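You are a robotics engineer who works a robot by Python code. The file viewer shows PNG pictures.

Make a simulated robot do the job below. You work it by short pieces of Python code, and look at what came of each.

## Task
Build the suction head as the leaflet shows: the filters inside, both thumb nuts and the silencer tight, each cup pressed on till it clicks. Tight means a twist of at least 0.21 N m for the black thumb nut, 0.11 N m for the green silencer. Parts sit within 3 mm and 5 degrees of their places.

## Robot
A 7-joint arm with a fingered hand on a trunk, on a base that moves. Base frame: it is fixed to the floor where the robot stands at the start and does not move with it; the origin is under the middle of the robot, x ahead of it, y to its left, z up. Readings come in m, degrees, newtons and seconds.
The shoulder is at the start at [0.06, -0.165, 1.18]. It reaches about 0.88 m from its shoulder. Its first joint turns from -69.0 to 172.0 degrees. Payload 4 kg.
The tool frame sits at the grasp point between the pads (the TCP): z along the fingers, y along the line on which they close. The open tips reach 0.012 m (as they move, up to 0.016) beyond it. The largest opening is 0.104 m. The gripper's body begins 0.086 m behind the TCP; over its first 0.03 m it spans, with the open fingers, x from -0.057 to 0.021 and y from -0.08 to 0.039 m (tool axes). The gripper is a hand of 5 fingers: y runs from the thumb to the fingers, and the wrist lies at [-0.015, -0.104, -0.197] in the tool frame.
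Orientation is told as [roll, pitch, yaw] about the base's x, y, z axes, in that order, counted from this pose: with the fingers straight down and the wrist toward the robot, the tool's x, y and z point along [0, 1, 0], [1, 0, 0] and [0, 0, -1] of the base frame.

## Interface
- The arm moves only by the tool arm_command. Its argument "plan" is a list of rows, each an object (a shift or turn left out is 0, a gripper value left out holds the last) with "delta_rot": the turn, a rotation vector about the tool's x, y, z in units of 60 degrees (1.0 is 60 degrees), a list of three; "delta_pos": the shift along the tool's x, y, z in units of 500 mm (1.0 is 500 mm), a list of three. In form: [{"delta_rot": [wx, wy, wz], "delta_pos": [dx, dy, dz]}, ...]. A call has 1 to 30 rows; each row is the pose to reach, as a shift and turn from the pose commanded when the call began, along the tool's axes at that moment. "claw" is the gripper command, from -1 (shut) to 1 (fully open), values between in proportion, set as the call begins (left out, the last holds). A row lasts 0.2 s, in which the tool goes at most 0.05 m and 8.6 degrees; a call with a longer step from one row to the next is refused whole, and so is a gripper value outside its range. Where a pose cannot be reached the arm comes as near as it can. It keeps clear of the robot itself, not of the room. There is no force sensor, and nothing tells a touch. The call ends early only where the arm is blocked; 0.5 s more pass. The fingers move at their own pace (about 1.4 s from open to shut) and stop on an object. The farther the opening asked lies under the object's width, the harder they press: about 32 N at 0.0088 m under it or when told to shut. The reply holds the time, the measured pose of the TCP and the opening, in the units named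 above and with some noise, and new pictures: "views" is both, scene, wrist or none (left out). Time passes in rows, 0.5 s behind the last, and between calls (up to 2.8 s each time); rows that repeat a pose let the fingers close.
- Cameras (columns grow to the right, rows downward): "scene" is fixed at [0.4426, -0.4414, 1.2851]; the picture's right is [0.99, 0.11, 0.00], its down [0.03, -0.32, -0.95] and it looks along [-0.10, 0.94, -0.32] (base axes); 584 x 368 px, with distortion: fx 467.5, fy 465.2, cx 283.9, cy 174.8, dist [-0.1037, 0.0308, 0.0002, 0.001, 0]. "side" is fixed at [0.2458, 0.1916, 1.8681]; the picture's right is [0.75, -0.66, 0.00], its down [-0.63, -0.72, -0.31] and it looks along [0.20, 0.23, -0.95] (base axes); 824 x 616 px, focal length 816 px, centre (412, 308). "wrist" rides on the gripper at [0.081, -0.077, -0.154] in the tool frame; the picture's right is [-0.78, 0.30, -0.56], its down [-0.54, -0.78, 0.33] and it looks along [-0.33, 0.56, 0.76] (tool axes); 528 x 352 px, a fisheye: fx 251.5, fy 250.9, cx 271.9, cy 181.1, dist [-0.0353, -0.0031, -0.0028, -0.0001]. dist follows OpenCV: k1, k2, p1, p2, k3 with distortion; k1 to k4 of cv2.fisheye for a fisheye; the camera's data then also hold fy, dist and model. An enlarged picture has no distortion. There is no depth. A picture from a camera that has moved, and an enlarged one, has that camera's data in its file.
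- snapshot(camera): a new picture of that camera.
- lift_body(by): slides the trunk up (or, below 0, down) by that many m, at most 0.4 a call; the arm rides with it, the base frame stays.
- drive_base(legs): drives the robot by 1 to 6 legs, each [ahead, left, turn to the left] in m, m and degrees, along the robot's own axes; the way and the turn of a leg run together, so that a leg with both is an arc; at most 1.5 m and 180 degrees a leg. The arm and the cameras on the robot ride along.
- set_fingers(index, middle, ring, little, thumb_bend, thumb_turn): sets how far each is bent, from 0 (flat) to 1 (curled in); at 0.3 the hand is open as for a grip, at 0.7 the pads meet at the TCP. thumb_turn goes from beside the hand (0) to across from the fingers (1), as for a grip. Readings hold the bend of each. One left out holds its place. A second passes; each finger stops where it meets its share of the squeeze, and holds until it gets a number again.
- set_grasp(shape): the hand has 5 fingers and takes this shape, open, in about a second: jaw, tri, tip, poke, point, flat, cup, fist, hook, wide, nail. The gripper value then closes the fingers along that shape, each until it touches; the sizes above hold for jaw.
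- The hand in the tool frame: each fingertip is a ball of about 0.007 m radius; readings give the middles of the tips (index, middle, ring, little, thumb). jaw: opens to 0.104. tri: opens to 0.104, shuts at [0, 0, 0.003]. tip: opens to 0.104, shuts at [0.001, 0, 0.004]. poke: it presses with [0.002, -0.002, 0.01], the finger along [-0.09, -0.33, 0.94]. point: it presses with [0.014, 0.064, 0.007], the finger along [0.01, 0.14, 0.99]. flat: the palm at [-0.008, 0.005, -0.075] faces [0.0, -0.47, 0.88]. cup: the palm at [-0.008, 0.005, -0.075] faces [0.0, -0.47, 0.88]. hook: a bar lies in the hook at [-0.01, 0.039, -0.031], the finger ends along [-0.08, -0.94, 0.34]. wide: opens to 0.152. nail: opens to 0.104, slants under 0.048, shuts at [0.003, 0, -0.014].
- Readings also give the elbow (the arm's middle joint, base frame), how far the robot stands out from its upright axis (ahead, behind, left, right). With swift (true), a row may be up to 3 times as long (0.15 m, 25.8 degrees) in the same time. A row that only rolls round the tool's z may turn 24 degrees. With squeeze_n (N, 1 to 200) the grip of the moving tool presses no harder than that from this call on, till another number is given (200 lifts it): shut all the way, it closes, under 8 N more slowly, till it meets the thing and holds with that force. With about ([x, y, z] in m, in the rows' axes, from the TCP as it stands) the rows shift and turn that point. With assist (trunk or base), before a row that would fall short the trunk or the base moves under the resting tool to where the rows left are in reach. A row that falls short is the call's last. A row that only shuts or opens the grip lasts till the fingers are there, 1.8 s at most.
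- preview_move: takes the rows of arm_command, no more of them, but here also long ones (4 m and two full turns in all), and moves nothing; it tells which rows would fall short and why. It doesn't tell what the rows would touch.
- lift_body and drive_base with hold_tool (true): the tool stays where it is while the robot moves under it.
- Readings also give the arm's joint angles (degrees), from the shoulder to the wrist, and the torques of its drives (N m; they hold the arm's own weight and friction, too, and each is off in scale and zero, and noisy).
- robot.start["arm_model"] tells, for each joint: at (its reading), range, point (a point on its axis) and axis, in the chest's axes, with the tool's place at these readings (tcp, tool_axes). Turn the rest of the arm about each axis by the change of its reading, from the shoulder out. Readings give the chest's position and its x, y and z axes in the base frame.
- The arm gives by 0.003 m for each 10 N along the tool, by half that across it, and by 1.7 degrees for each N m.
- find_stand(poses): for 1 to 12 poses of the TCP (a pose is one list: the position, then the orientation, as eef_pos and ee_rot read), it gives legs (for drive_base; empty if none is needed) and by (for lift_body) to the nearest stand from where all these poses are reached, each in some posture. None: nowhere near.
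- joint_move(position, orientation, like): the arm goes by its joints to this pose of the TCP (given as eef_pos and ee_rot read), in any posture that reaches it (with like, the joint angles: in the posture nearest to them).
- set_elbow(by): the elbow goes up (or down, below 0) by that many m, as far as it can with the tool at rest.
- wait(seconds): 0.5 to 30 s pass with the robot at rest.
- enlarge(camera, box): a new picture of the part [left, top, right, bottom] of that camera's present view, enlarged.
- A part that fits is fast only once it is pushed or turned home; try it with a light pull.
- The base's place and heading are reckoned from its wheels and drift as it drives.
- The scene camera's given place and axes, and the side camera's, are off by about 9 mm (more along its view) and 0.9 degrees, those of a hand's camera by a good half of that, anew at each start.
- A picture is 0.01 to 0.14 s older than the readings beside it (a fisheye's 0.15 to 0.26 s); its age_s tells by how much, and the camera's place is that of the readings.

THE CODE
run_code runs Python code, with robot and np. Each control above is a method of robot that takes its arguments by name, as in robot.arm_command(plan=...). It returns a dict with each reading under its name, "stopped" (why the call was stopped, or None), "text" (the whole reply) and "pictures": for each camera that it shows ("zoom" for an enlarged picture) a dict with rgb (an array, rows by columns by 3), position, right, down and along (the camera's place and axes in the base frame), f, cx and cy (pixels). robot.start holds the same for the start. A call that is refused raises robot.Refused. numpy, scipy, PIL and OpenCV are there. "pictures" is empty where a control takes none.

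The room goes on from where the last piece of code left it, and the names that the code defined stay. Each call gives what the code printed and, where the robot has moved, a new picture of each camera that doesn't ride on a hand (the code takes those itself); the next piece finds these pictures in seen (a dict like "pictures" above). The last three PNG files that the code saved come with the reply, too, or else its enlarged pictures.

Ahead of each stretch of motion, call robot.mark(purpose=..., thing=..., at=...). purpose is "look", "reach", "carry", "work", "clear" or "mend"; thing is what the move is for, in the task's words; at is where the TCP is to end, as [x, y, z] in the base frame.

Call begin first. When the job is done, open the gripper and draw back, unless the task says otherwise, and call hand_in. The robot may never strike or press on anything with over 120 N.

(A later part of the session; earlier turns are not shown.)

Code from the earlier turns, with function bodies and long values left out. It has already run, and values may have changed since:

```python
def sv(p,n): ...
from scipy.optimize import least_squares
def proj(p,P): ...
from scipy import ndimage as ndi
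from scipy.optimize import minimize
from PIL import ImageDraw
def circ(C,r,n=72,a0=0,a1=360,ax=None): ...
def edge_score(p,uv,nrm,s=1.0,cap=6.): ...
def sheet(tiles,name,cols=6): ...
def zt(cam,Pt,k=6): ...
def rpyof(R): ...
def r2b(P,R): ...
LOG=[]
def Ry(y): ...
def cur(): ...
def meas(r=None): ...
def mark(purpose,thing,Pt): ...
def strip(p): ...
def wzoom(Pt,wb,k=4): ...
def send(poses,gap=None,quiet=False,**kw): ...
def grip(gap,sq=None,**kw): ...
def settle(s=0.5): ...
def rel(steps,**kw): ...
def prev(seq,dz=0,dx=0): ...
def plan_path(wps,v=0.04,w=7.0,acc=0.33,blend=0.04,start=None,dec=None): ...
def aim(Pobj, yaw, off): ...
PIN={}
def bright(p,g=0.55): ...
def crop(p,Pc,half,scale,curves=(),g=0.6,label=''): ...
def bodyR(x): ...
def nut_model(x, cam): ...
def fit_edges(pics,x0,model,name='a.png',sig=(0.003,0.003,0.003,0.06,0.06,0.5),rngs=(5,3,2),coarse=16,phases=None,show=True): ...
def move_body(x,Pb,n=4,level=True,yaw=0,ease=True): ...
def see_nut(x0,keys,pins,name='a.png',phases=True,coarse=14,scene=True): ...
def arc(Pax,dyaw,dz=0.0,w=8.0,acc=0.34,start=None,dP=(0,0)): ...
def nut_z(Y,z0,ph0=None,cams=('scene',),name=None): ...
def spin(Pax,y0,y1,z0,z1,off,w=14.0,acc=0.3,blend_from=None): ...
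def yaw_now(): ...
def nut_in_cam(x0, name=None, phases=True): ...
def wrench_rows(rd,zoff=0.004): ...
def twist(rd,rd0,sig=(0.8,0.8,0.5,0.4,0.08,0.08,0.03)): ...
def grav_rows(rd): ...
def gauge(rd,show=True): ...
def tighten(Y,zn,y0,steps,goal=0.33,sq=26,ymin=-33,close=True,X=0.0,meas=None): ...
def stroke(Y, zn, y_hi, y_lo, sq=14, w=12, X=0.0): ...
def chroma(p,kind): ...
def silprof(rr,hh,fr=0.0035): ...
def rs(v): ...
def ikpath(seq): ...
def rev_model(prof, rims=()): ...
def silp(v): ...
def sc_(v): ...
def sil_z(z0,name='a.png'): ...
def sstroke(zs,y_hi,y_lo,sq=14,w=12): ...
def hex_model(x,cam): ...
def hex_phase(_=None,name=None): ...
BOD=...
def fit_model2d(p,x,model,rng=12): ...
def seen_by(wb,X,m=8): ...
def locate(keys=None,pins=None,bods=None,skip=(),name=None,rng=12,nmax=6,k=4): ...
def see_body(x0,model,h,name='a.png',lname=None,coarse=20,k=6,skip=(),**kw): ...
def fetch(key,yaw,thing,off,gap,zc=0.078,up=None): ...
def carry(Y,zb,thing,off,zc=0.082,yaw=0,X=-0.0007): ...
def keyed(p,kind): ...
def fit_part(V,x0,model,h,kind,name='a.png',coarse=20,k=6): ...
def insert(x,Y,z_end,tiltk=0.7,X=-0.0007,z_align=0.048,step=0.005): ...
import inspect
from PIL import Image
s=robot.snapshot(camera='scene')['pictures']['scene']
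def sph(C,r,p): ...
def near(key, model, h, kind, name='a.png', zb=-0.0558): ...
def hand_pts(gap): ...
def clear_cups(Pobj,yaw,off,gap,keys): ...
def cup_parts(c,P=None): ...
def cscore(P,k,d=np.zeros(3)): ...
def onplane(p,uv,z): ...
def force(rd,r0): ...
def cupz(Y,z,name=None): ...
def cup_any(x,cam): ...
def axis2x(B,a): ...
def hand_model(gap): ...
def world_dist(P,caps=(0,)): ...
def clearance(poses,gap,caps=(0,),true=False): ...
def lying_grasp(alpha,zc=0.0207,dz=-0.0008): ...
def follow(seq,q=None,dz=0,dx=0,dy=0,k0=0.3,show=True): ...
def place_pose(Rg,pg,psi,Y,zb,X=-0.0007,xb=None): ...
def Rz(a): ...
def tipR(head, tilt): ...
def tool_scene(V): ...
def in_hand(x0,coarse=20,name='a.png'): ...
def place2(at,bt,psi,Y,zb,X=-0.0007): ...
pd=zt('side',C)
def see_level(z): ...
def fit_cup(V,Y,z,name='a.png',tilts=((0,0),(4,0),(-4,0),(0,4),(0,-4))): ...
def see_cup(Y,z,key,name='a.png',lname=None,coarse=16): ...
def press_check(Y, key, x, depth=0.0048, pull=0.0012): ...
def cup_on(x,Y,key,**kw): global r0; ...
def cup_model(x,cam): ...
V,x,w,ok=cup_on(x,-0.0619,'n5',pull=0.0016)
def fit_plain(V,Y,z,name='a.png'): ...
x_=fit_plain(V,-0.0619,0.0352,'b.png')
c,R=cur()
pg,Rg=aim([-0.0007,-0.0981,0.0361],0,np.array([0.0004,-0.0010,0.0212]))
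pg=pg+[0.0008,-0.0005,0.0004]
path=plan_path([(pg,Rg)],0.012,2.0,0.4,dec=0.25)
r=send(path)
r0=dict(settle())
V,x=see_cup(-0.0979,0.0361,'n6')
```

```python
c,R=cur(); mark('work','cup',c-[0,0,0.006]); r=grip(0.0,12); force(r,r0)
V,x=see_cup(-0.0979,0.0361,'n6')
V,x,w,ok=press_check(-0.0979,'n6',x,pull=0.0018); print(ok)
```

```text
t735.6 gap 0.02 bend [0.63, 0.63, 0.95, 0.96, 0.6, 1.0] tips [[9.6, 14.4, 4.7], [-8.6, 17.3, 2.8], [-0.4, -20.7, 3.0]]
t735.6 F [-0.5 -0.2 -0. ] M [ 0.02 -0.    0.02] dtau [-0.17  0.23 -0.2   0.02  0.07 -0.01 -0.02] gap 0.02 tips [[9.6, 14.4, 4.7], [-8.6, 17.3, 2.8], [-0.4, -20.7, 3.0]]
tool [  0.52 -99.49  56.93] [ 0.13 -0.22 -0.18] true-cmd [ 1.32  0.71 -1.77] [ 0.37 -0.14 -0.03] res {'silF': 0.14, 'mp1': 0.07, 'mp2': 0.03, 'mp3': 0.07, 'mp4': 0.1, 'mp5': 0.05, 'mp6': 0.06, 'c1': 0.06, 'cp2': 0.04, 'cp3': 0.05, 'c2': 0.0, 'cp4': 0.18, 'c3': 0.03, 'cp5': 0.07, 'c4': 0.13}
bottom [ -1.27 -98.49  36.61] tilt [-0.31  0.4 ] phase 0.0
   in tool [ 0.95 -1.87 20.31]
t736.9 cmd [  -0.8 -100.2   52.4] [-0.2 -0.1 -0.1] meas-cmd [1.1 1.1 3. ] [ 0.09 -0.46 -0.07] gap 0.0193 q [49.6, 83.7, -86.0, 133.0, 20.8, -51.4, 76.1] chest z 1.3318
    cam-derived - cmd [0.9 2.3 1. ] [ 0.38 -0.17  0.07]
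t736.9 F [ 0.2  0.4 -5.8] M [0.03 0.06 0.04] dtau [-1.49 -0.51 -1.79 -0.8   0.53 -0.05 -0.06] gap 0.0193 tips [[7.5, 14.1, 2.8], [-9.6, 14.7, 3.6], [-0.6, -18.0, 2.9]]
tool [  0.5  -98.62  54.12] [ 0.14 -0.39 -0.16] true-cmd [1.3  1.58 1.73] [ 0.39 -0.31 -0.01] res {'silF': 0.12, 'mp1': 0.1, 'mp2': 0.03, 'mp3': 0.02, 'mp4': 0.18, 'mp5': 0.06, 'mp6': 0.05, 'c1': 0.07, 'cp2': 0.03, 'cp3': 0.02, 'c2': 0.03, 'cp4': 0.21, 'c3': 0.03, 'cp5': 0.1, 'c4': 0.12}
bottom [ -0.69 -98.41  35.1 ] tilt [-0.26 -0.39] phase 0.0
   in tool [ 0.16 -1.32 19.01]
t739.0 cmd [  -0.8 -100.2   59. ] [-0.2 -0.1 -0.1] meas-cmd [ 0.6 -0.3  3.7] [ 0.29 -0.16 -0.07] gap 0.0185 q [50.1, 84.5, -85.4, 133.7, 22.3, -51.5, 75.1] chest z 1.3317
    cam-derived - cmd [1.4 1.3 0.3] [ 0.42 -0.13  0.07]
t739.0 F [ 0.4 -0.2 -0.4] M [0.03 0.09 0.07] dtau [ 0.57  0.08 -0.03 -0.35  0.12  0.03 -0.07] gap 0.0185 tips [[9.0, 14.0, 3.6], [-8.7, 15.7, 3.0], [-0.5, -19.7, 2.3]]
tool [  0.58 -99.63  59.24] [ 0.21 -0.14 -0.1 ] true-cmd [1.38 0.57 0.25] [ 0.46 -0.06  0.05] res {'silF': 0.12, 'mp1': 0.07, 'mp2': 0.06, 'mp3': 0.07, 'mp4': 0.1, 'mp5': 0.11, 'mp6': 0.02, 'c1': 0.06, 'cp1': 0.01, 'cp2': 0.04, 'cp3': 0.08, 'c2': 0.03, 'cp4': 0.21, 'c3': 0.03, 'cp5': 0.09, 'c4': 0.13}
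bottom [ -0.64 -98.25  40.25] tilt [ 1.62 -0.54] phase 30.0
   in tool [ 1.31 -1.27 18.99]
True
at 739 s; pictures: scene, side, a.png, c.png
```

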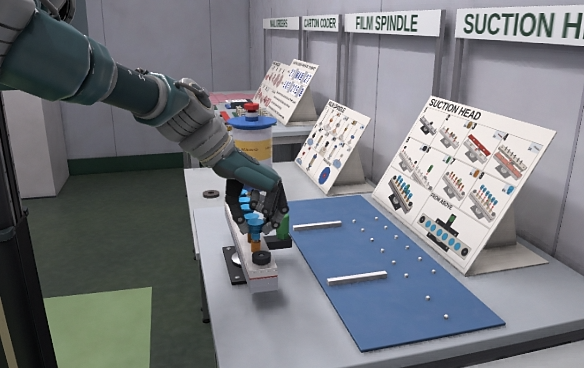

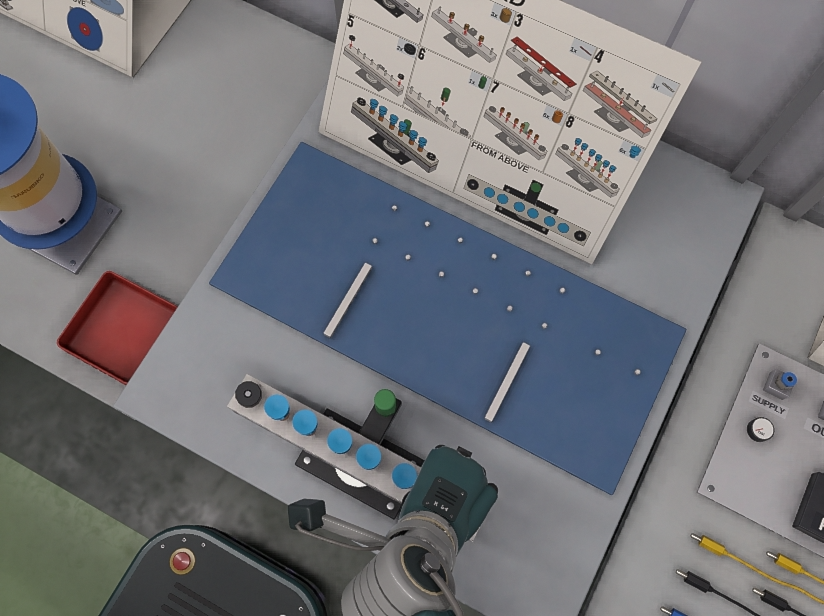

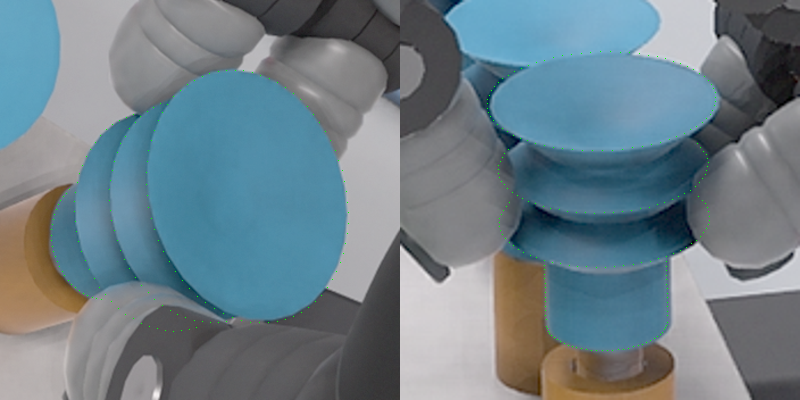

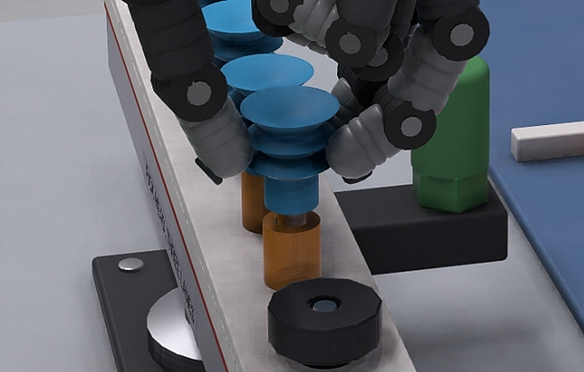

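```python
c,R=cur(); mark('mend','cup',c-[0,0,0.008])
r=rel([[0,0,3.5],[0,0,7],[0,0,8],[0,0,6.5],[0,0,4],[0,0,1.5],[0,0,-0.3]]); force(r,r0); r0=dict(settle())
V,x=see_cup(-0.0979,0.0383,'n6'); assert x[2]<0.0405
V,x,w,ok=press_check(-0.0979,'n6',x,depth=0.0048,pull=0.0007); print(ok)
```

```text
t741.4 cmd [  -0.8 -100.2   58.7] [-0.2 -0.1 -0.1] meas-cmd [0.5 0.6 1.3] [ 0.29 -0.06 -0.07] gap 0.0182 q [49.7, 84.3, -85.3, 133.4, 22.0, -51.5, 75.3] chest z 1.3316
    cam-derived - cmd [ 1.   1.  -0.9] [0.37 0.04 0.04]
t741.4 F [ 1.1 -0.3 -0.9] M [ 0.04 -0.01  0.02] dtau [ 0.09  0.25  0.09 -0.45 -0.12  0.04  0.  ] gap 0.0182 tips [[9.1, 13.2, 3.4], [-9.4, 13.9, 3.6], [-0.8, -16.1, 1.8]]
tool [  0.23 -99.51  57.25] [ 0.22 -0.01 -0.12] true-cmd [ 1.03  0.69 -1.44] [0.47 0.07 0.03] res {'silF': 0.24, 'mp1': 0.05, 'mp2': 0.08, 'mp3': 0.04, 'mp4': 0.04, 'mp5': 0.03, 'mp6': 0.14, 'c1': 0.06, 'cp2': 0.01, 'cp3': 0.04, 'c2': 0.06, 'cp4': 0.05, 'c3': 0.02, 'cp5': 0.06, 'c4': 0.11}
bottom [ -0.43 -98.55  38.02] tilt [1.97 0.28] phase 0.0
   in tool [ 0.89 -0.66 19.23]
t742.9 cmd [ -0.9 -99.5  51. ] [-2.2 -0.4 -0.1] meas-cmd [2.1 0.1 3.9] [ 0.07 -0.38 -0.08] gap 0.0173 q [49.0, 82.7, -85.6, 133.5, 19.2, -54.4, 76.1] chest z 1.3318
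    cam-derived - cmd [2.3 1.8 3.3] [ 0.28 -0.32  0.  ]
t742.9 F [ 0.6  0.9 -7.2] M [-0.03 -0.01 -0.  ] dtau [-1.9  -1.06 -2.22 -0.78  0.49 -0.04 -0.03] gap 0.0173 tips [[9.1, 12.7, 3.8], [-9.0, 13.5, 3.2], [0.4, -16.7, 2.4]]
tool [  0.19 -98.54  53.77] [-1.93 -0.57 -0.15] true-cmd [1.09 0.94 2.76] [ 0.29 -0.21 -0.01] res {'silF': 0.16, 'mp1': 0.04, 'mp2': 0.03, 'mp3': 0.04, 'mp4': 0.07, 'mp5': 0.04, 'mp6': 0.14, 'cp2': 0.07, 'cp3': 0.1, 'c2': 0.08, 'cp4': 0.15, 'c3': 0.02, 'cp5': 0.03, 'c4': 0.12}
bottom [ -0.67 -98.49  35.15] tilt [-0.26 -0.39] phase 0.0
   in tool [ 0.68 -1.04 18.6 ]
t743.8 cmd [ -0.9 -99.5  56.5] [-2.2 -0.4 -0.1] meas-cmd [ 0.9  1.3 -0.9] [ 0.07 -0.18  0.02] gap 0.0178 q [49.0, 82.9, -85.4, 133.8, 19.5, -54.6, 75.9] chest z 1.3321
    cam-derived - cmd [ 0.7  1.4 -2.4] [ 0.33 -0.16 -0.07]
t743.8 F [ 0.8  0.8 -0.7] M [-0.07 -0.   -0.01] dtau [-0.09 -0.92  0.11  0.11 -0.07  0.07  0.  ] gap 0.0178 tips [[9.4, 12.6, 2.5], [-9.0, 13.5, 3.2], [0.4, -16.7, 2.4]]
 drop cp4 0.3
tool [  0.08 -98.5   54.05] [-1.91 -0.43 -0.16] true-cmd [ 0.98  0.99 -2.46] [ 0.31 -0.07 -0.01] res {'silF': 0.17, 'mp1': 0.02, 'mp2': 0.05, 'mp3': 0.06, 'mp4': 0.03, 'mp5': 0.04, 'mp6': 0.04, 'cp2': 0.03, 'cp3': 0.06, 'c2': 0.06, 'c3': 0.06, 'cp5': 0.21, 'c4': 0.14}
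bottom [ -0.67 -98.51  35.14] tilt [-0.28 -0.34] phase 0.0
   in tool [ 0.62 -0.89 18.89]
True
at 744 s; pictures: scene, side, a.png, c.png
```

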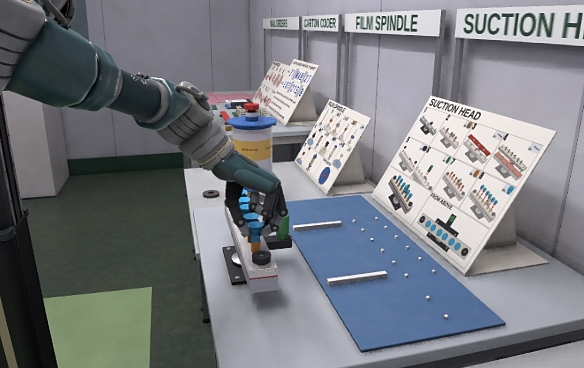

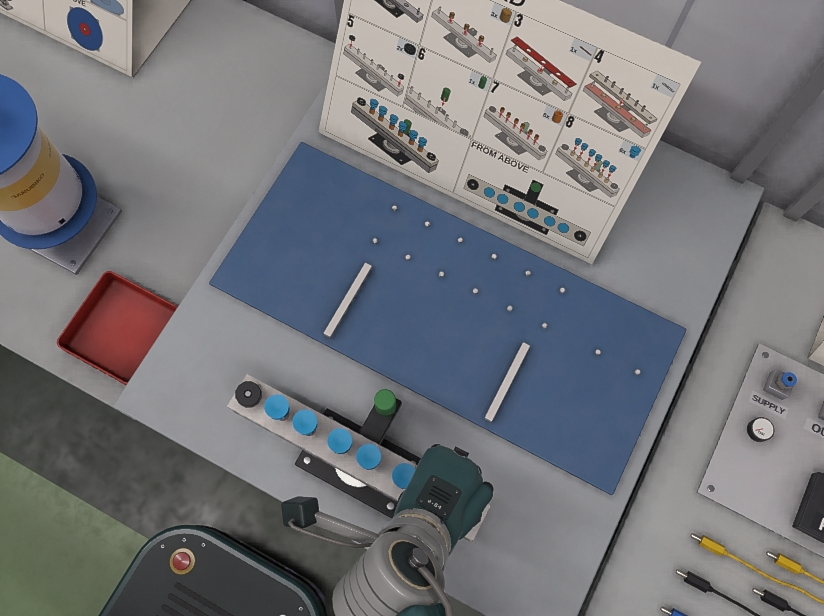

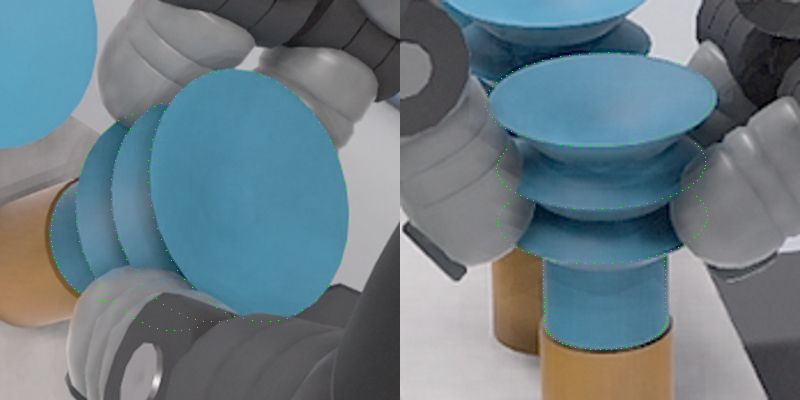

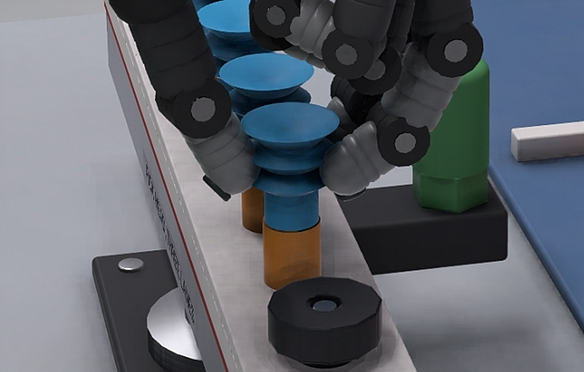

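```python
r=rel([[0,0,0.8],[0,0,0.8]]); w=force(r,r0); V,x=see_cup(-0.0979,0.0351,'n6'); assert abs(x[2]-0.0351)<0.0004
c,R=cur(); mark('clear','cup',c); r=grip(0.042,10); force(r,r0)
V,x=see_cup(-0.0979,0.0351,'n6',name='b.png'); sv(zt('scene',np.array([-0.0007,-0.098,0.05]),6),'c.png')
```

```text
t744.7 cmd [ -0.9 -99.5  57.3] [-2.2 -0.4 -0.1] meas-cmd [ 1.5  1.  -0.2] [ 0.17 -0.28 -0.08] gap 0.0154 q [49.1, 83.0, -85.3, 133.9, 19.8, -54.7, 75.8] chest z 1.3322
    cam-derived - cmd [ 2.1  2.3 -1.8] [ 0.3  -0.11  0.09]
t744.7 F [0.6 0.6 2.4] M [-0.06 -0.02 -0.04] dtau [ 0.95 -0.59  1.01  0.53 -0.31  0.11  0.05] gap 0.0154 tips [[8.2, 12.8, 3.9], [-9.4, 13.4, 4.3], [-0.4, -16.5, 3.0]]
tool [  0.14 -98.52  54.91] [-1.91 -0.42 -0.14] true-cmd [ 1.04  0.97 -2.4 ] [ 0.31 -0.06  0.01] res {'silF': 0.14, 'mp1': 0.02, 'mp2': 0.05, 'mp3': 0.04, 'mp4': 0.04, 'mp5': 0.05, 'mp6': 0.09, 'c1': 0.06, 'cp2': 0.05, 'cp3': 0.04, 'c2': 0.02, 'cp4': 0.09, 'c3': 0.05, 'cp5': 0.03, 'c4': 0.12}
bottom [ -0.63 -98.42  35.12] tilt [-0.36 -0.38] phase 0.0
   in tool [ 0.75 -0.91 19.77]
t746.2 gap 0.0425 bend [0.54, 0.54, 0.95, 0.97, 0.53, 1.0] tips [[8.1, 27.9, 4.2], [-8.1, 27.9, 4.1], [-0.3, -28.8, 3.2]]
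t746.2 F [-0.6  0.2  0. ] M [-0.02 -0.03 -0.01] dtau [-0.22 -0.09 -0.26  0.26  0.05  0.    0.  ] gap 0.0425 tips [[8.1, 27.9, 4.2], [-8.1, 27.9, 4.1], [-0.3, -28.8, 3.2]]
tool [ -0.37 -98.32  55.65] [-1.9  -0.46 -0.11] true-cmd [ 0.53  1.17 -1.66] [ 0.33 -0.09  0.03] res {'silF': 0.15, 'mp1': 0.07, 'mp2': 0.06, 'mp3': 0.1, 'mp4': 0.04, 'mp5': 0.02, 'mp6': 0.1, 'c1': 0.09, 'cp2': 0.01, 'cp3': 0.09, 'c2': 0.09, 'cp4': 0.08, 'c3': 0.02, 'cp5': 0.17, 'c4': 0.16}
bottom [ -0.67 -98.49  35.15] tilt [-0.2  -0.19] phase 0.0
   in tool [ 0.51 -0.47 20.48]
at 746 s; pictures: scene, side, a.png, b.png, c.png
```

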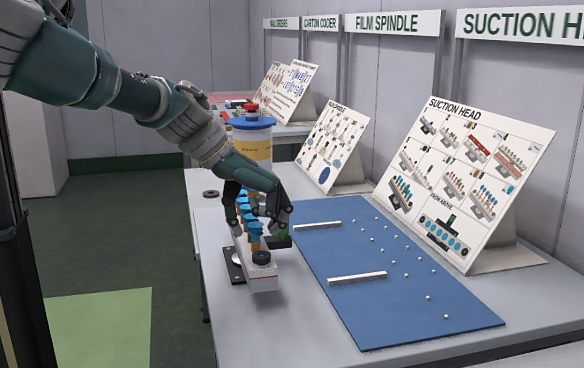

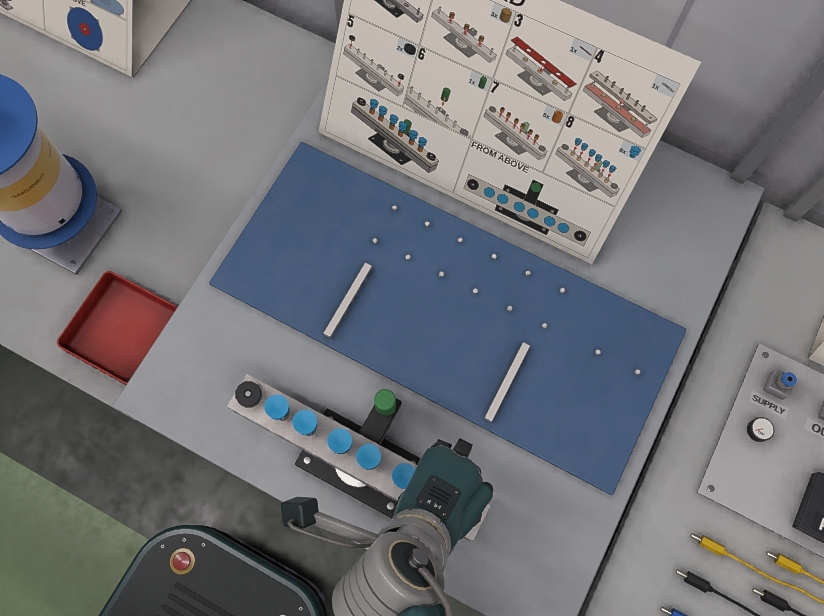

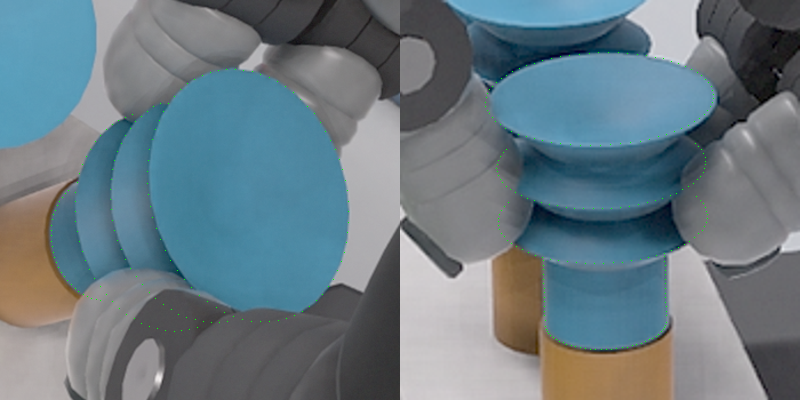

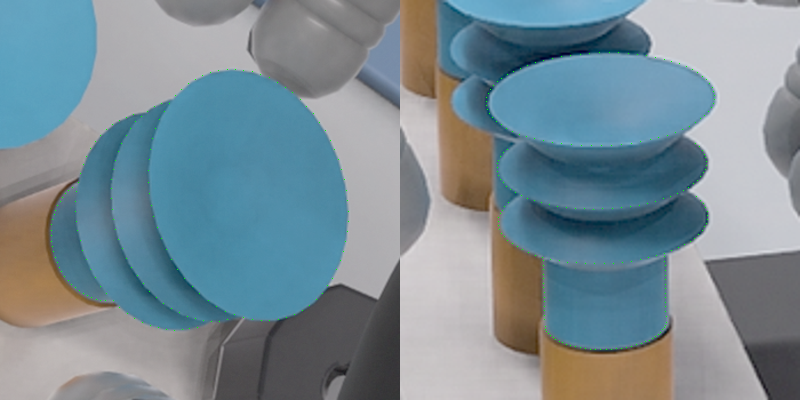

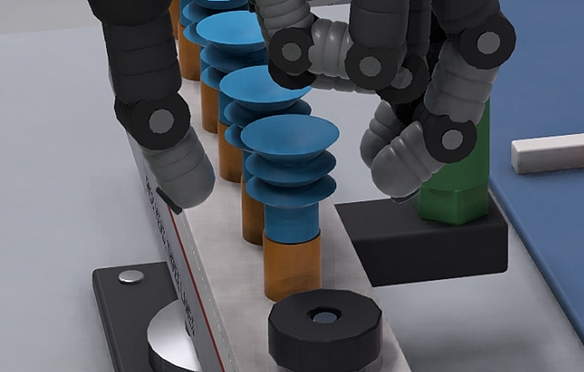

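```python
c,R=cur(); pe=np.array([0.09,-0.24,0.19]); wps=[(c+[0,0,0.045],R),(pe,Ry(0))]
path=plan_path(wps,0.04,7,0.3,[0.018],dec=0.15); t=prev(path); print(t,clearance(path,60,caps=range(6))); assert 'every row' in t
mark('clear','suction head',pe); r=send(path,claw=1.0); settle()
sv(zt('scene',np.array([0.01,0.0,0.02]),3),'a.png'); sv(zt('side',np.array([0.01,0.0,0.02]),3),'b.png')
T=[]
for Y in (0.0981,0.0621,0.0181,-0.0179,-0.0619,-0.0979):
    C=np.array([-0.0007,Y,0.05]); lip=lambda x,cam:(circ([0,0,0.0292],0.01347,72),np.cross([0,0,1.],circ([0,0,0],1,72)))
    x=fit_edges([zt('scene',C),zt('side',C)],np.r_[-0.0007,Y-0.0003,0.0351,0,0,0],lip,name='c.png',coarse=0,sig=(0.003,0.003,0.003,0.002,0.002,0.001),rngs=(4,3,2,1.5)); T.append(Image.open('c.png').resize((400,200)))
sheet(T,'c.png',2)
```

```text
every row is in reach {}
t748.6 cmd [  90. -240.  190.] [0. 0. 0.] meas-cmd [0.5 0.2 0.5] [ 0.04 -0.14 -0.12] gap 0.0981 q [61.9, 91.6, -67.9, 112.2, 72.2, -50.0, 27.3] chest z 1.3307
    cam-derived - cmd [0.7 1.8 0.5] [ 0.28  0.05 -0.01]
bottom [-0.63 97.81 35.06] tilt [ 0.03 -0.  ] phase 0.0
bottom [-0.58 61.84 35.05] tilt [ 0.04 -0.02] phase 30.0
bottom [-0.63 17.79 35.07] tilt [0.01 0.07] phase 30.0
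bottom [ -0.59 -18.16  35.03] tilt [0.05 0.01] phase 0.0
bottom [ -0.62 -62.18  35.05] tilt [ 0.09 -0.02] phase 0.0
bottom [ -0.57 -98.22  35.  ] tilt [-0.01  0.01] phase 30.0
at 749 s; pictures: scene, side, a.png, b.png, c.png
```

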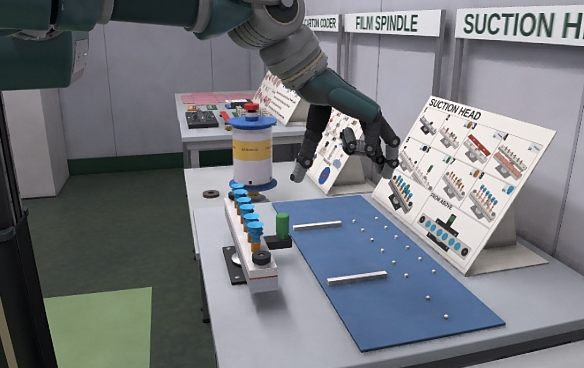

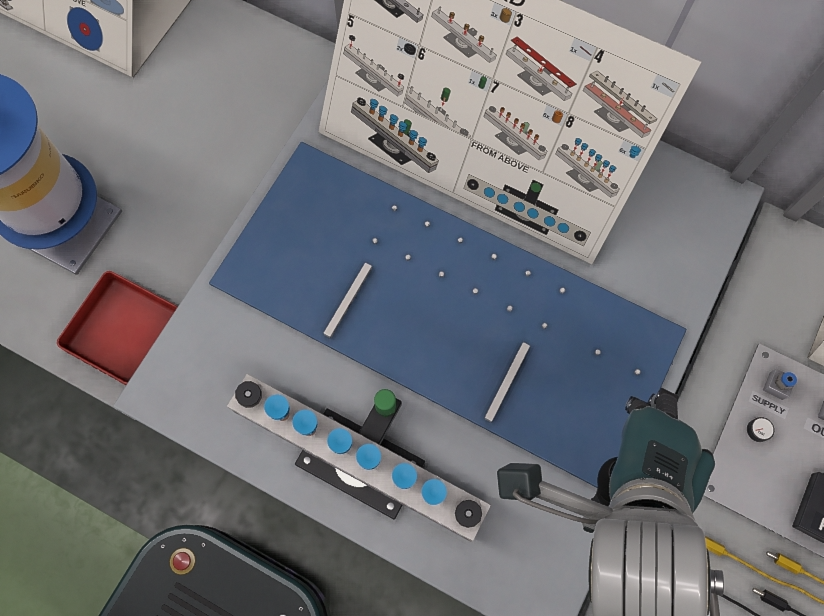

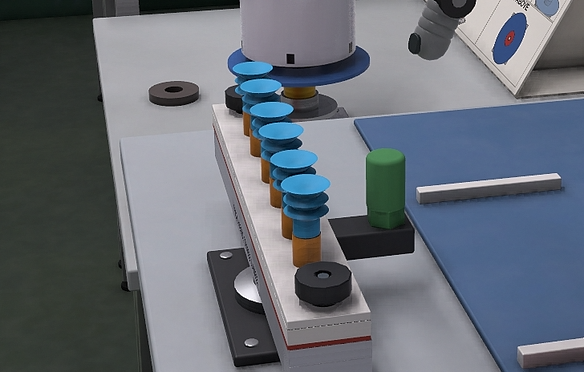

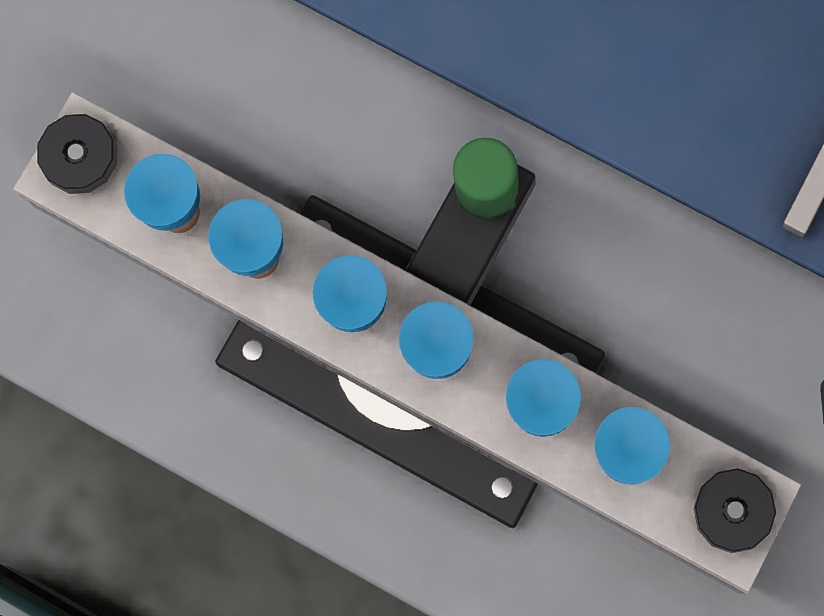

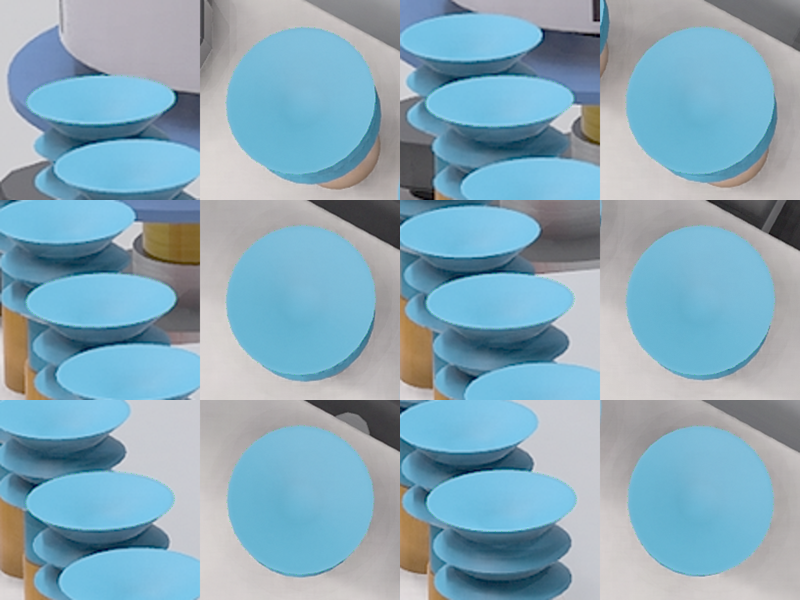

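```python
T=[]
for k_ in ('nutL','nutR','silF'):
    x0,model,h=BOD[k_]; C=x0[:3]+[0,0,h]; cams=('side',) if k_=='nutL' else ('scene','side')
    print(k_,'was',np.round(x0[:3]*1000,2),'phase %.1f'%(np.degrees(x0[5])%30),end=' now ')
    x=fit_edges([zt(cm,C) for cm in cams],x0,model,name='a.png',coarse=0,sig=(0.003,0.003,0.0005 if k_=='nutL' else 0.003,0.01,0.01,0.5),rngs=(4,3,2)); im=Image.new('RGB',(800,400)); im.paste(Image.open('a.png'),(0,0)); T.append(im.resize((600,300)))
sheet(T,'a.png',2)
```

```text
nutL was [  0.   142.    17.07] phase 11.2 now bottom [ -0.24 141.64  19.87] tilt [ 1.71 -0.15] phase 16.2
nutR was [   0.1  -142.     17.03] phase 19.4 now bottom [   0.12 -142.04   17.02] tilt [-0.22 -0.31] phase 23.5
silF was [ 68.    0.1 -11.8] phase 0.0 now bottom [ 68.07   0.02 -11.74] tilt [-0.1   0.08] phase 2.1
at 749 s; pictures: a.png
```

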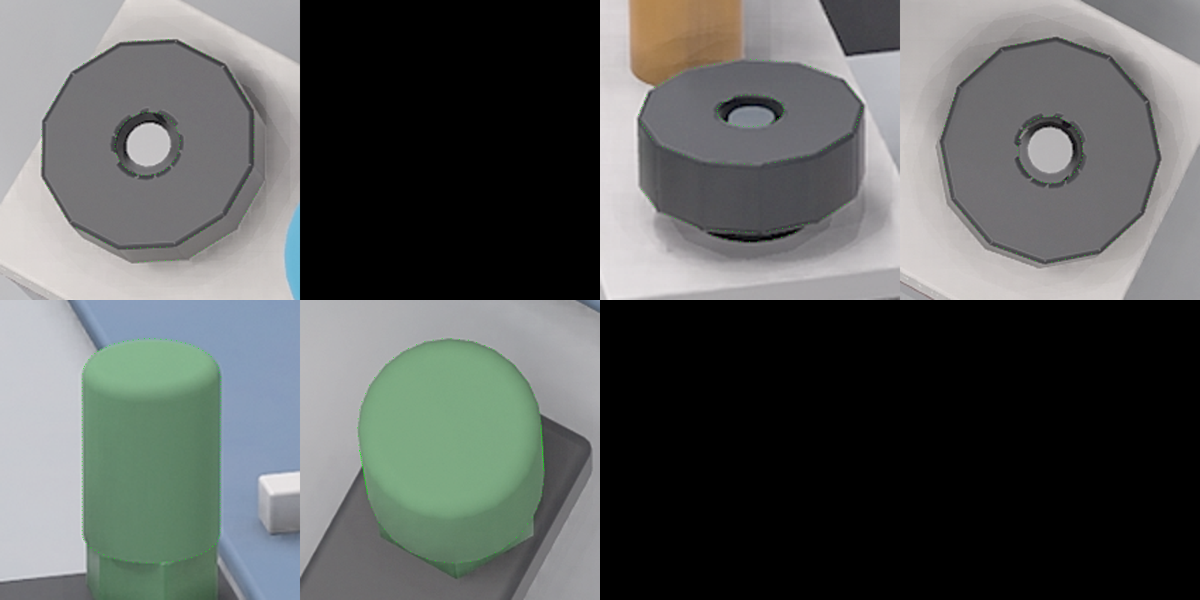

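```python
import linecache,re
keys=sorted([k for k in linecache.cache if re.match(r'code\d+$',k)],key=lambda k:int(k[4:])); print(len(keys))
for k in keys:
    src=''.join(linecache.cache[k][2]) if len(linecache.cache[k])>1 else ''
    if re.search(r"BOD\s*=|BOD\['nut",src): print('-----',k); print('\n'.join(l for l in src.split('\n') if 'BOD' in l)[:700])
def has_rgb(o,d=0):
    if isinstance(o,dict): return 'rgb' in o or (d<3 and any(has_rgb(v,d+1) for v in list(o.values())[:50]))
    if isinstance(o,(list,tuple)): return d<3 and any(has_rgb(v,d+1) for v in o[:50])
    return False
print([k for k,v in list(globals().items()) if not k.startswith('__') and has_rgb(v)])
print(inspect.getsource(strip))
```

```text
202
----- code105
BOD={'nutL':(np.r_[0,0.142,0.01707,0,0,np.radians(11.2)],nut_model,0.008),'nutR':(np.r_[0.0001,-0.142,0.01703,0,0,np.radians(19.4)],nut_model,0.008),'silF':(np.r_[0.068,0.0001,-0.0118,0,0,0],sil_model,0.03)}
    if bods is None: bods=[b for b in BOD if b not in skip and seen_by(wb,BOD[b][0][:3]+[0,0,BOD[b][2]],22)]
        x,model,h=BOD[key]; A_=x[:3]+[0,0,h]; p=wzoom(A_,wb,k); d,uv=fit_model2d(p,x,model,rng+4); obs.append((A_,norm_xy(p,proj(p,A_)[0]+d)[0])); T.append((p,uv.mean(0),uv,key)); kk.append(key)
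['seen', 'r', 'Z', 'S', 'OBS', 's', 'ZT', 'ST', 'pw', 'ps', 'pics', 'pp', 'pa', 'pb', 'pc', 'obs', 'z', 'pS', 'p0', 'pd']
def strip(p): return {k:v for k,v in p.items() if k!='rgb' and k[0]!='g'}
at 749 s; pictures: none, as the robot has not moved
```

```python
T=[]
for nm in ('S','pa','pb','pc','s','p0'):
    v=globals()[nm]; im=Image.fromarray(np.asarray(v['rgb']).astype(np.uint8)).resize((400,280)); ImageDraw.Draw(im).text((5,5),nm,fill=(255,255,0)); T.append(im)
sheet(T,'a.png',3)
import glob,os,time
print(sorted([(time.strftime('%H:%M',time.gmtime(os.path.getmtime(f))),f) for f in glob.glob('*.png')]))
```

```text
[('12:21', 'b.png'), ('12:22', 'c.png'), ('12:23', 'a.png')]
at 749 s; pictures: a.png
```

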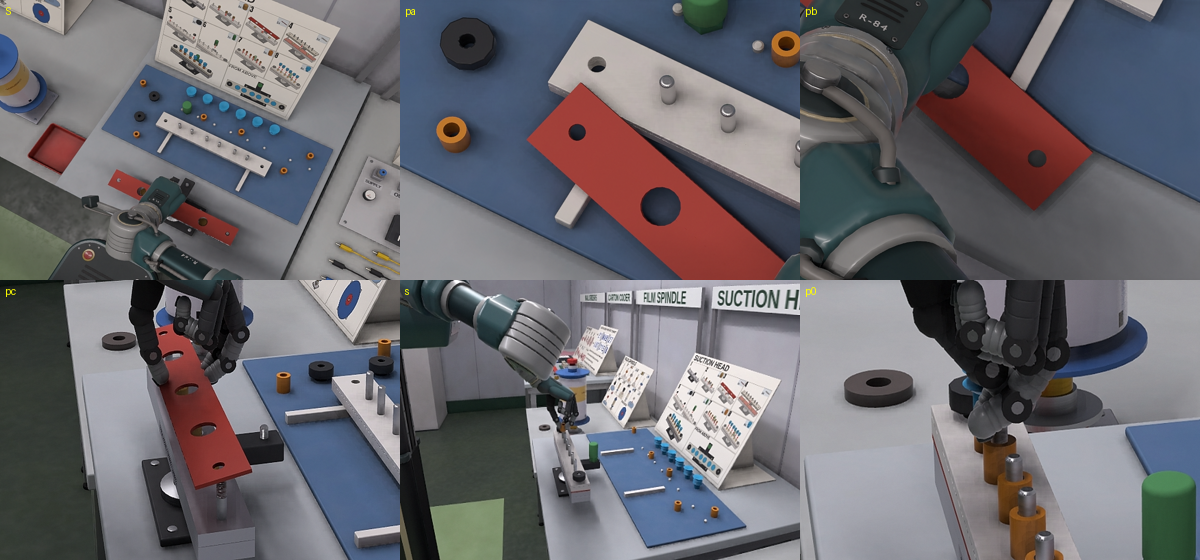

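```python
def phase_scan(p,Y,mask=None,phs=np.arange(0,30,0.5)):
    out=[]
    for ph in phs:
        x=np.r_[0,Y,0.01705,0,0,np.radians(ph)]; M=nut_model(x,p['position']); R=bodyR(x); keep=np.hypot(M[0][:,0],M[0][:,1])>0.012; X=x[:3]+M[0][keep]@R.T; Tt=M[1][keep]@R.T
        uv=proj(p,X); t=proj(p,X+Tt*1e-4)-uv; t/=np.linalg.norm(t,axis=1,keepdims=True); nr=np.stack([t[:,1],-t[:,0]],1)
        m=np.ones(len(uv),bool) if mask is None else mask(uv,X)
        f=lambda d:-edge_score(p,uv[m]+d,nr[m],1.0)
        out.append(-minimize(f,[0,0],method='Nelder-Mead',options=dict(initial_simplex=[[0,0],[.7,0],[0,.7]],xatol=0.03,fatol=1e-3)).fun)
    out=np.array(out); i=out.argmax(); a,b,c=out[i-1],out[i],out[(i+1)%len(out)]; return phs[i]+0.5*(phs[1]-phs[0])*(a-c)/(a-2*b+c),out.max(),out.min()
C=np.array([-0.0007,-0.098,0.073]); pn=zt('side',C); mk=lambda uv,X:(uv[:,0]>665)&(uv[:,1]<470)
print('side 653 s',phase_scan(pd,-0.142,mk)); print('side now, same part',phase_scan(pn,-0.142,mk))
for Y in (-0.142,0.142): print(Y,'side now',phase_scan(zt('side',np.array([0,Y,0.03])),Y))
print('scene now',phase_scan(zt('scene',np.array([0,-0.142,0.03])),-0.142))
sn=robot.snapshot(camera='scene')['pictures']['scene']
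T=[Image.fromarray(np.asarray(q['rgb']).astype(np.uint8)[246:272,247:277]).resize((450,390),Image.BICUBIC) for q in (s,sn)]
T+=[Image.fromarray(np.asarray(q['rgb']).astype(np.uint8)[330:525,540:765]).resize((450,390),Image.BICUBIC) for q in (pd,pn)]
sheet(T,'a.png',2)
```

```text
side 653 s (np.float64(22.513783608675283), np.float64(7.69546207518211), np.float64(5.504024169242744))
side now, same part (np.float64(23.083017219858796), np.float64(6.72081380778035), np.float64(4.970735766343792))
-0.142 side now (np.float64(23.83152126907713), np.float64(6.3191598700910045), np.float64(4.754535062497806))
0.142 side now (np.float64(16.112574858623017), np.float64(5.747010383514356), np.float64(4.542453370277839))
scene now (np.float64(23.976799066758968), np.float64(5.3120944200708555), np.float64(4.745712057889741))
at 749 s; pictures: a.png
```

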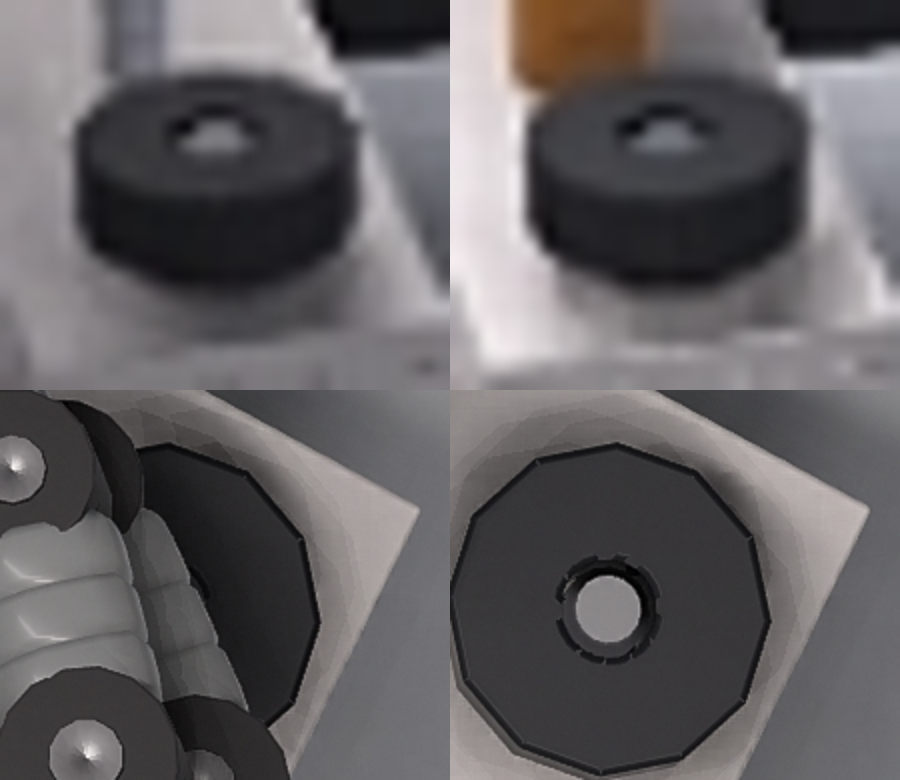

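```python
for q in LOG:
    d=q[2]
    if not 330<d['time']<500: continue
    p_,R_=meas(d); tp=[p_+R_@np.array(d['fingertips'][i]) for i in (0,1,4)]; v=(tp[0]+tp[1])/2-tp[2]; phi=np.degrees(np.arctan2(v[1],v[0])); yw=rpyof(R_)[2]; m=gauge(d,False)
    if abs(m)>0.06 or (d['finger_gap']<0.03 and (340<d['time']<392 or 415<d['time']<445)):
        print('%.1f Y %.0f cmdyaw %.1f yaw %.1f pinch %.1f est nut %.1f twist %.2f gap %.1f'%(d['time'],p_[1]*1000,rpyof(r2b(q[0],q[1])[1])[2],yw,phi,phi-0.47*(yw-phi),m,d['finger_gap']*1000))
```

```text
331.8 Y -140 cmdyaw 51.8 yaw 51.7 pinch 51.7 est nut 51.7 twist 0.06 gap 20.8
334.9 Y -143 cmdyaw -65.2 yaw -65.4 pinch -67.2 est nut -68.1 twist -0.06 gap 19.1
340.4 Y -141 cmdyaw 51.8 yaw 51.9 pinch 52.9 est nut 53.4 twist 0.07 gap 24.3
343.5 Y -143 cmdyaw -65.2 yaw -65.2 pinch -65.0 est nut -65.0 twist -0.02 gap 22.9
347.8 Y -141 cmdyaw 51.8 yaw 51.9 pinch 50.6 est nut 50.1 twist 0.07 gap 38.3
349.1 Y -140 cmdyaw 51.8 yaw 51.9 pinch 52.7 est nut 53.1 twist 0.03 gap 24.7
352.3 Y -143 cmdyaw -65.2 yaw -65.6 pinch -64.2 est nut -63.6 twist -0.10 gap 20.3
356.6 Y -141 cmdyaw 51.8 yaw 51.8 pinch 51.3 est nut 51.1 twist 0.06 gap 37.9
357.7 Y -142 cmdyaw 51.8 yaw 51.8 pinch 51.9 est nut 52.0 twist 0.09 gap 24.8
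360.8 Y -144 cmdyaw -65.2 yaw -65.2 pinch -64.3 est nut -63.9 twist -0.06 gap 20.4
366.3 Y -141 cmdyaw 51.8 yaw 51.9 pinch 50.7 est nut 50.1 twist 0.04 gap 20.7
369.6 Y -145 cmdyaw -65.2 yaw -65.4 pinch -65.8 est nut -66.0 twist -0.06 gap 18.7
375.1 Y -140 cmdyaw 51.8 yaw 51.9 pinch 52.9 est nut 53.3 twist 0.02 gap 21.3
378.2 Y -143 cmdyaw -65.2 yaw -65.3 pinch -66.2 est nut -66.6 twist -0.08 gap 21.6
383.8 Y -142 cmdyaw 51.8 yaw 51.8 pinch 51.3 est nut 51.1 twist 0.06 gap 24.0
386.6 Y -144 cmdyaw -13.2 yaw -13.3 pinch -12.8 est nut -12.5 twist -0.04 gap 14.8
388.0 Y -145 cmdyaw -35.2 yaw -35.1 pinch -34.3 est nut -33.9 twist -0.08 gap 14.7
389.3 Y -143 cmdyaw -51.2 yaw -50.9 pinch -48.2 est nut -46.9 twist -0.11 gap 14.4
390.6 Y -144 cmdyaw -65.2 yaw -65.1 pinch -58.7 est nut -55.7 twist -0.15 gap 13.8
394.9 Y -141 cmdyaw 24.8 yaw 24.7 pinch 24.7 est nut 24.8 twist -0.07 gap 36.7
396.2 Y -141 cmdyaw 24.8 yaw 24.7 pinch 23.5 est nut 23.0 twist 0.07 gap 20.0
397.7 Y -139 cmdyaw 8.8 yaw 9.0 pinch 17.0 est nut 20.7 twist -0.09 gap 14.5
399.0 Y -140 cmdyaw -3.2 yaw -2.9 pinch -0.4 est nut 0.8 twist -0.20 gap 14.7
400.3 Y -143 cmdyaw -13.2 yaw -12.8 pinch -13.4 est nut -13.7 twist -0.11 gap 14.7
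401.5 Y -143 cmdyaw -22.2 yaw -21.8 pinch -14.4 est nut -10.9 twist -0.14 gap 14.6
402.6 Y -143 cmdyaw -30.2 yaw -29.4 pinch -22.9 est nut -19.8 twist -0.23 gap 14.6
404.1 Y -143 cmdyaw -38.2 yaw -37.7 pinch -37.3 est nut -37.2 twist -0.31 gap 15.0
405.1 Y -143 cmdyaw -45.2 yaw -44.3 pinch -43.7 est nut -43.3 twist -0.37 gap 15.1
416.5 Y 1 cmdyaw 39.8 yaw 39.7 pinch 39.4 est nut 39.3 twist 0.04 gap 17.0
418.0 Y 2 cmdyaw 39.8 yaw 39.9 pinch 39.6 est nut 39.4 twist -0.04 gap 17.0
420.2 Y 2 cmdyaw 39.8 yaw 39.7 pinch 39.4 est nut 39.2 twist 0.05 gap 17.7
423.7 Y 3 cmdyaw -46.2 yaw -46.3 pinch -47.2 est nut -47.6 twist -0.07 gap 17.7
430.5 Y 2 cmdyaw 121.9 yaw 122.0 pinch 123.3 est nut 123.9 twist 0.03 gap 16.7
434.2 Y -3 cmdyaw -43.1 yaw -43.1 pinch -42.7 est nut -42.6 twist -0.03 gap 11.7
440.8 Y 2 cmdyaw 121.9 yaw 121.9 pinch 123.1 est nut 123.7 twist 0.01 gap 20.0
444.6 Y -1 cmdyaw -43.1 yaw -43.1 pinch -41.8 est nut -41.2 twist -0.07 gap 16.9
454.7 Y -0 cmdyaw -43.1 yaw -43.1 pinch -43.8 est nut -44.1 twist -0.08 gap 14.0
485.9 Y -0 cmdyaw -43.1 yaw -43.3 pinch -39.4 est nut -37.6 twist -0.10 gap 14.6
495.7 Y 4 cmdyaw 51.9 yaw 52.7 pinch 74.1 est nut 84.2 twist -0.43 gap 12.5
498.0 Y 0 cmdyaw 51.9 yaw 51.9 pinch 52.5 est nut 52.7 twist -0.09 gap 33.1
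at 749 s; pictures: none, as the robot has not moved
```

```python
import cv2
def stack(cam,P,n=6):
    ps_=[zt(cam,P) for _ in range(n)]; q=dict(ps_[0]); q['rgb']=np.mean([np.asarray(a['rgb'],float) for a in ps_],0); return {k:v for k,v in q.items() if k[0]!='g'}
def shots(): return dict(L=stack('side',np.array([0,0.142,0.03])),R=stack('side',np.array([0,-0.142,0.03])),S=stack('scene',np.array([0.068,0,-0.005])))
def polar(p,Y,z=0.032):
    an=np.radians(np.arange(0,360,0.5)); rr=np.arange(0.0125,0.0152,0.0001); X=np.stack([rr[:,None]*np.cos(an),Y+rr[:,None]*np.sin(an),z+0*rr[:,None]*an],-1)
    return X
def turn(p0_,p1_,Y):
    g0,g1=[ndi.gaussian_filter(np.sqrt(np.asarray(q['rgb'],float).mean(2)),1.0) for q in (p0_,p1_)]; X=polar(p0_,Y).reshape(-1,3); c=np.array([0,Y,0])
    sm=lambda g,X:ndi.map_coordinates(g,proj(p0_,X)[:,::-1].T,order=1); a=sm(g0,X)
    return least_squares(lambda v:v[1]*sm(g1,c+(X-c)@Rz(v[0]).T)+v[2]-a,[0.1,1,0],diff_step=1e-2,x_scale=[1,0.1,0.1]).x[0]
A0=shots(); A0b=shots(); print('same time',turn(A0['L'],A0b['L'],0.142),turn(A0['R'],A0b['R'],-0.142))
hex_phase()
settle(30); A1=shots(); print('after 30 s',turn(A0['L'],A1['L'],0.142),turn(A0['R'],A1['R'],-0.142)); hex_phase()
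for Y,k_ in ((0.142,'L'),(-0.142,'R')): print(k_,phase_scan(A0[k_],Y)[0],phase_scan(A1[k_],Y)[0])
T=[]
for k_ in 'LRS':
    d=np.abs(A1[k_]['rgb']-A0[k_]['rgb']).mean(2); h_,w_=d.shape; T.append(Image.fromarray(np.clip(d*12,0,255).astype(np.uint8)[h_//2-150:h_//2+150,w_//2-150:w_//2+150]).convert('RGB'))
sheet(T,'a.png',3)
```

```text
same time -0.0004930236122642032 -0.0016953486987289791
   hex phase 28.0 score 3.16 / median 2.47
after 30 s -0.00044729688917348784 0.0016635464603948268
   hex phase 28.0 score 3.15 / median 2.47
L 16.094573953452073 16.091552770218218
R 23.835282918861736 23.83060270780212
at 779 s; pictures: scene, side, a.png
```

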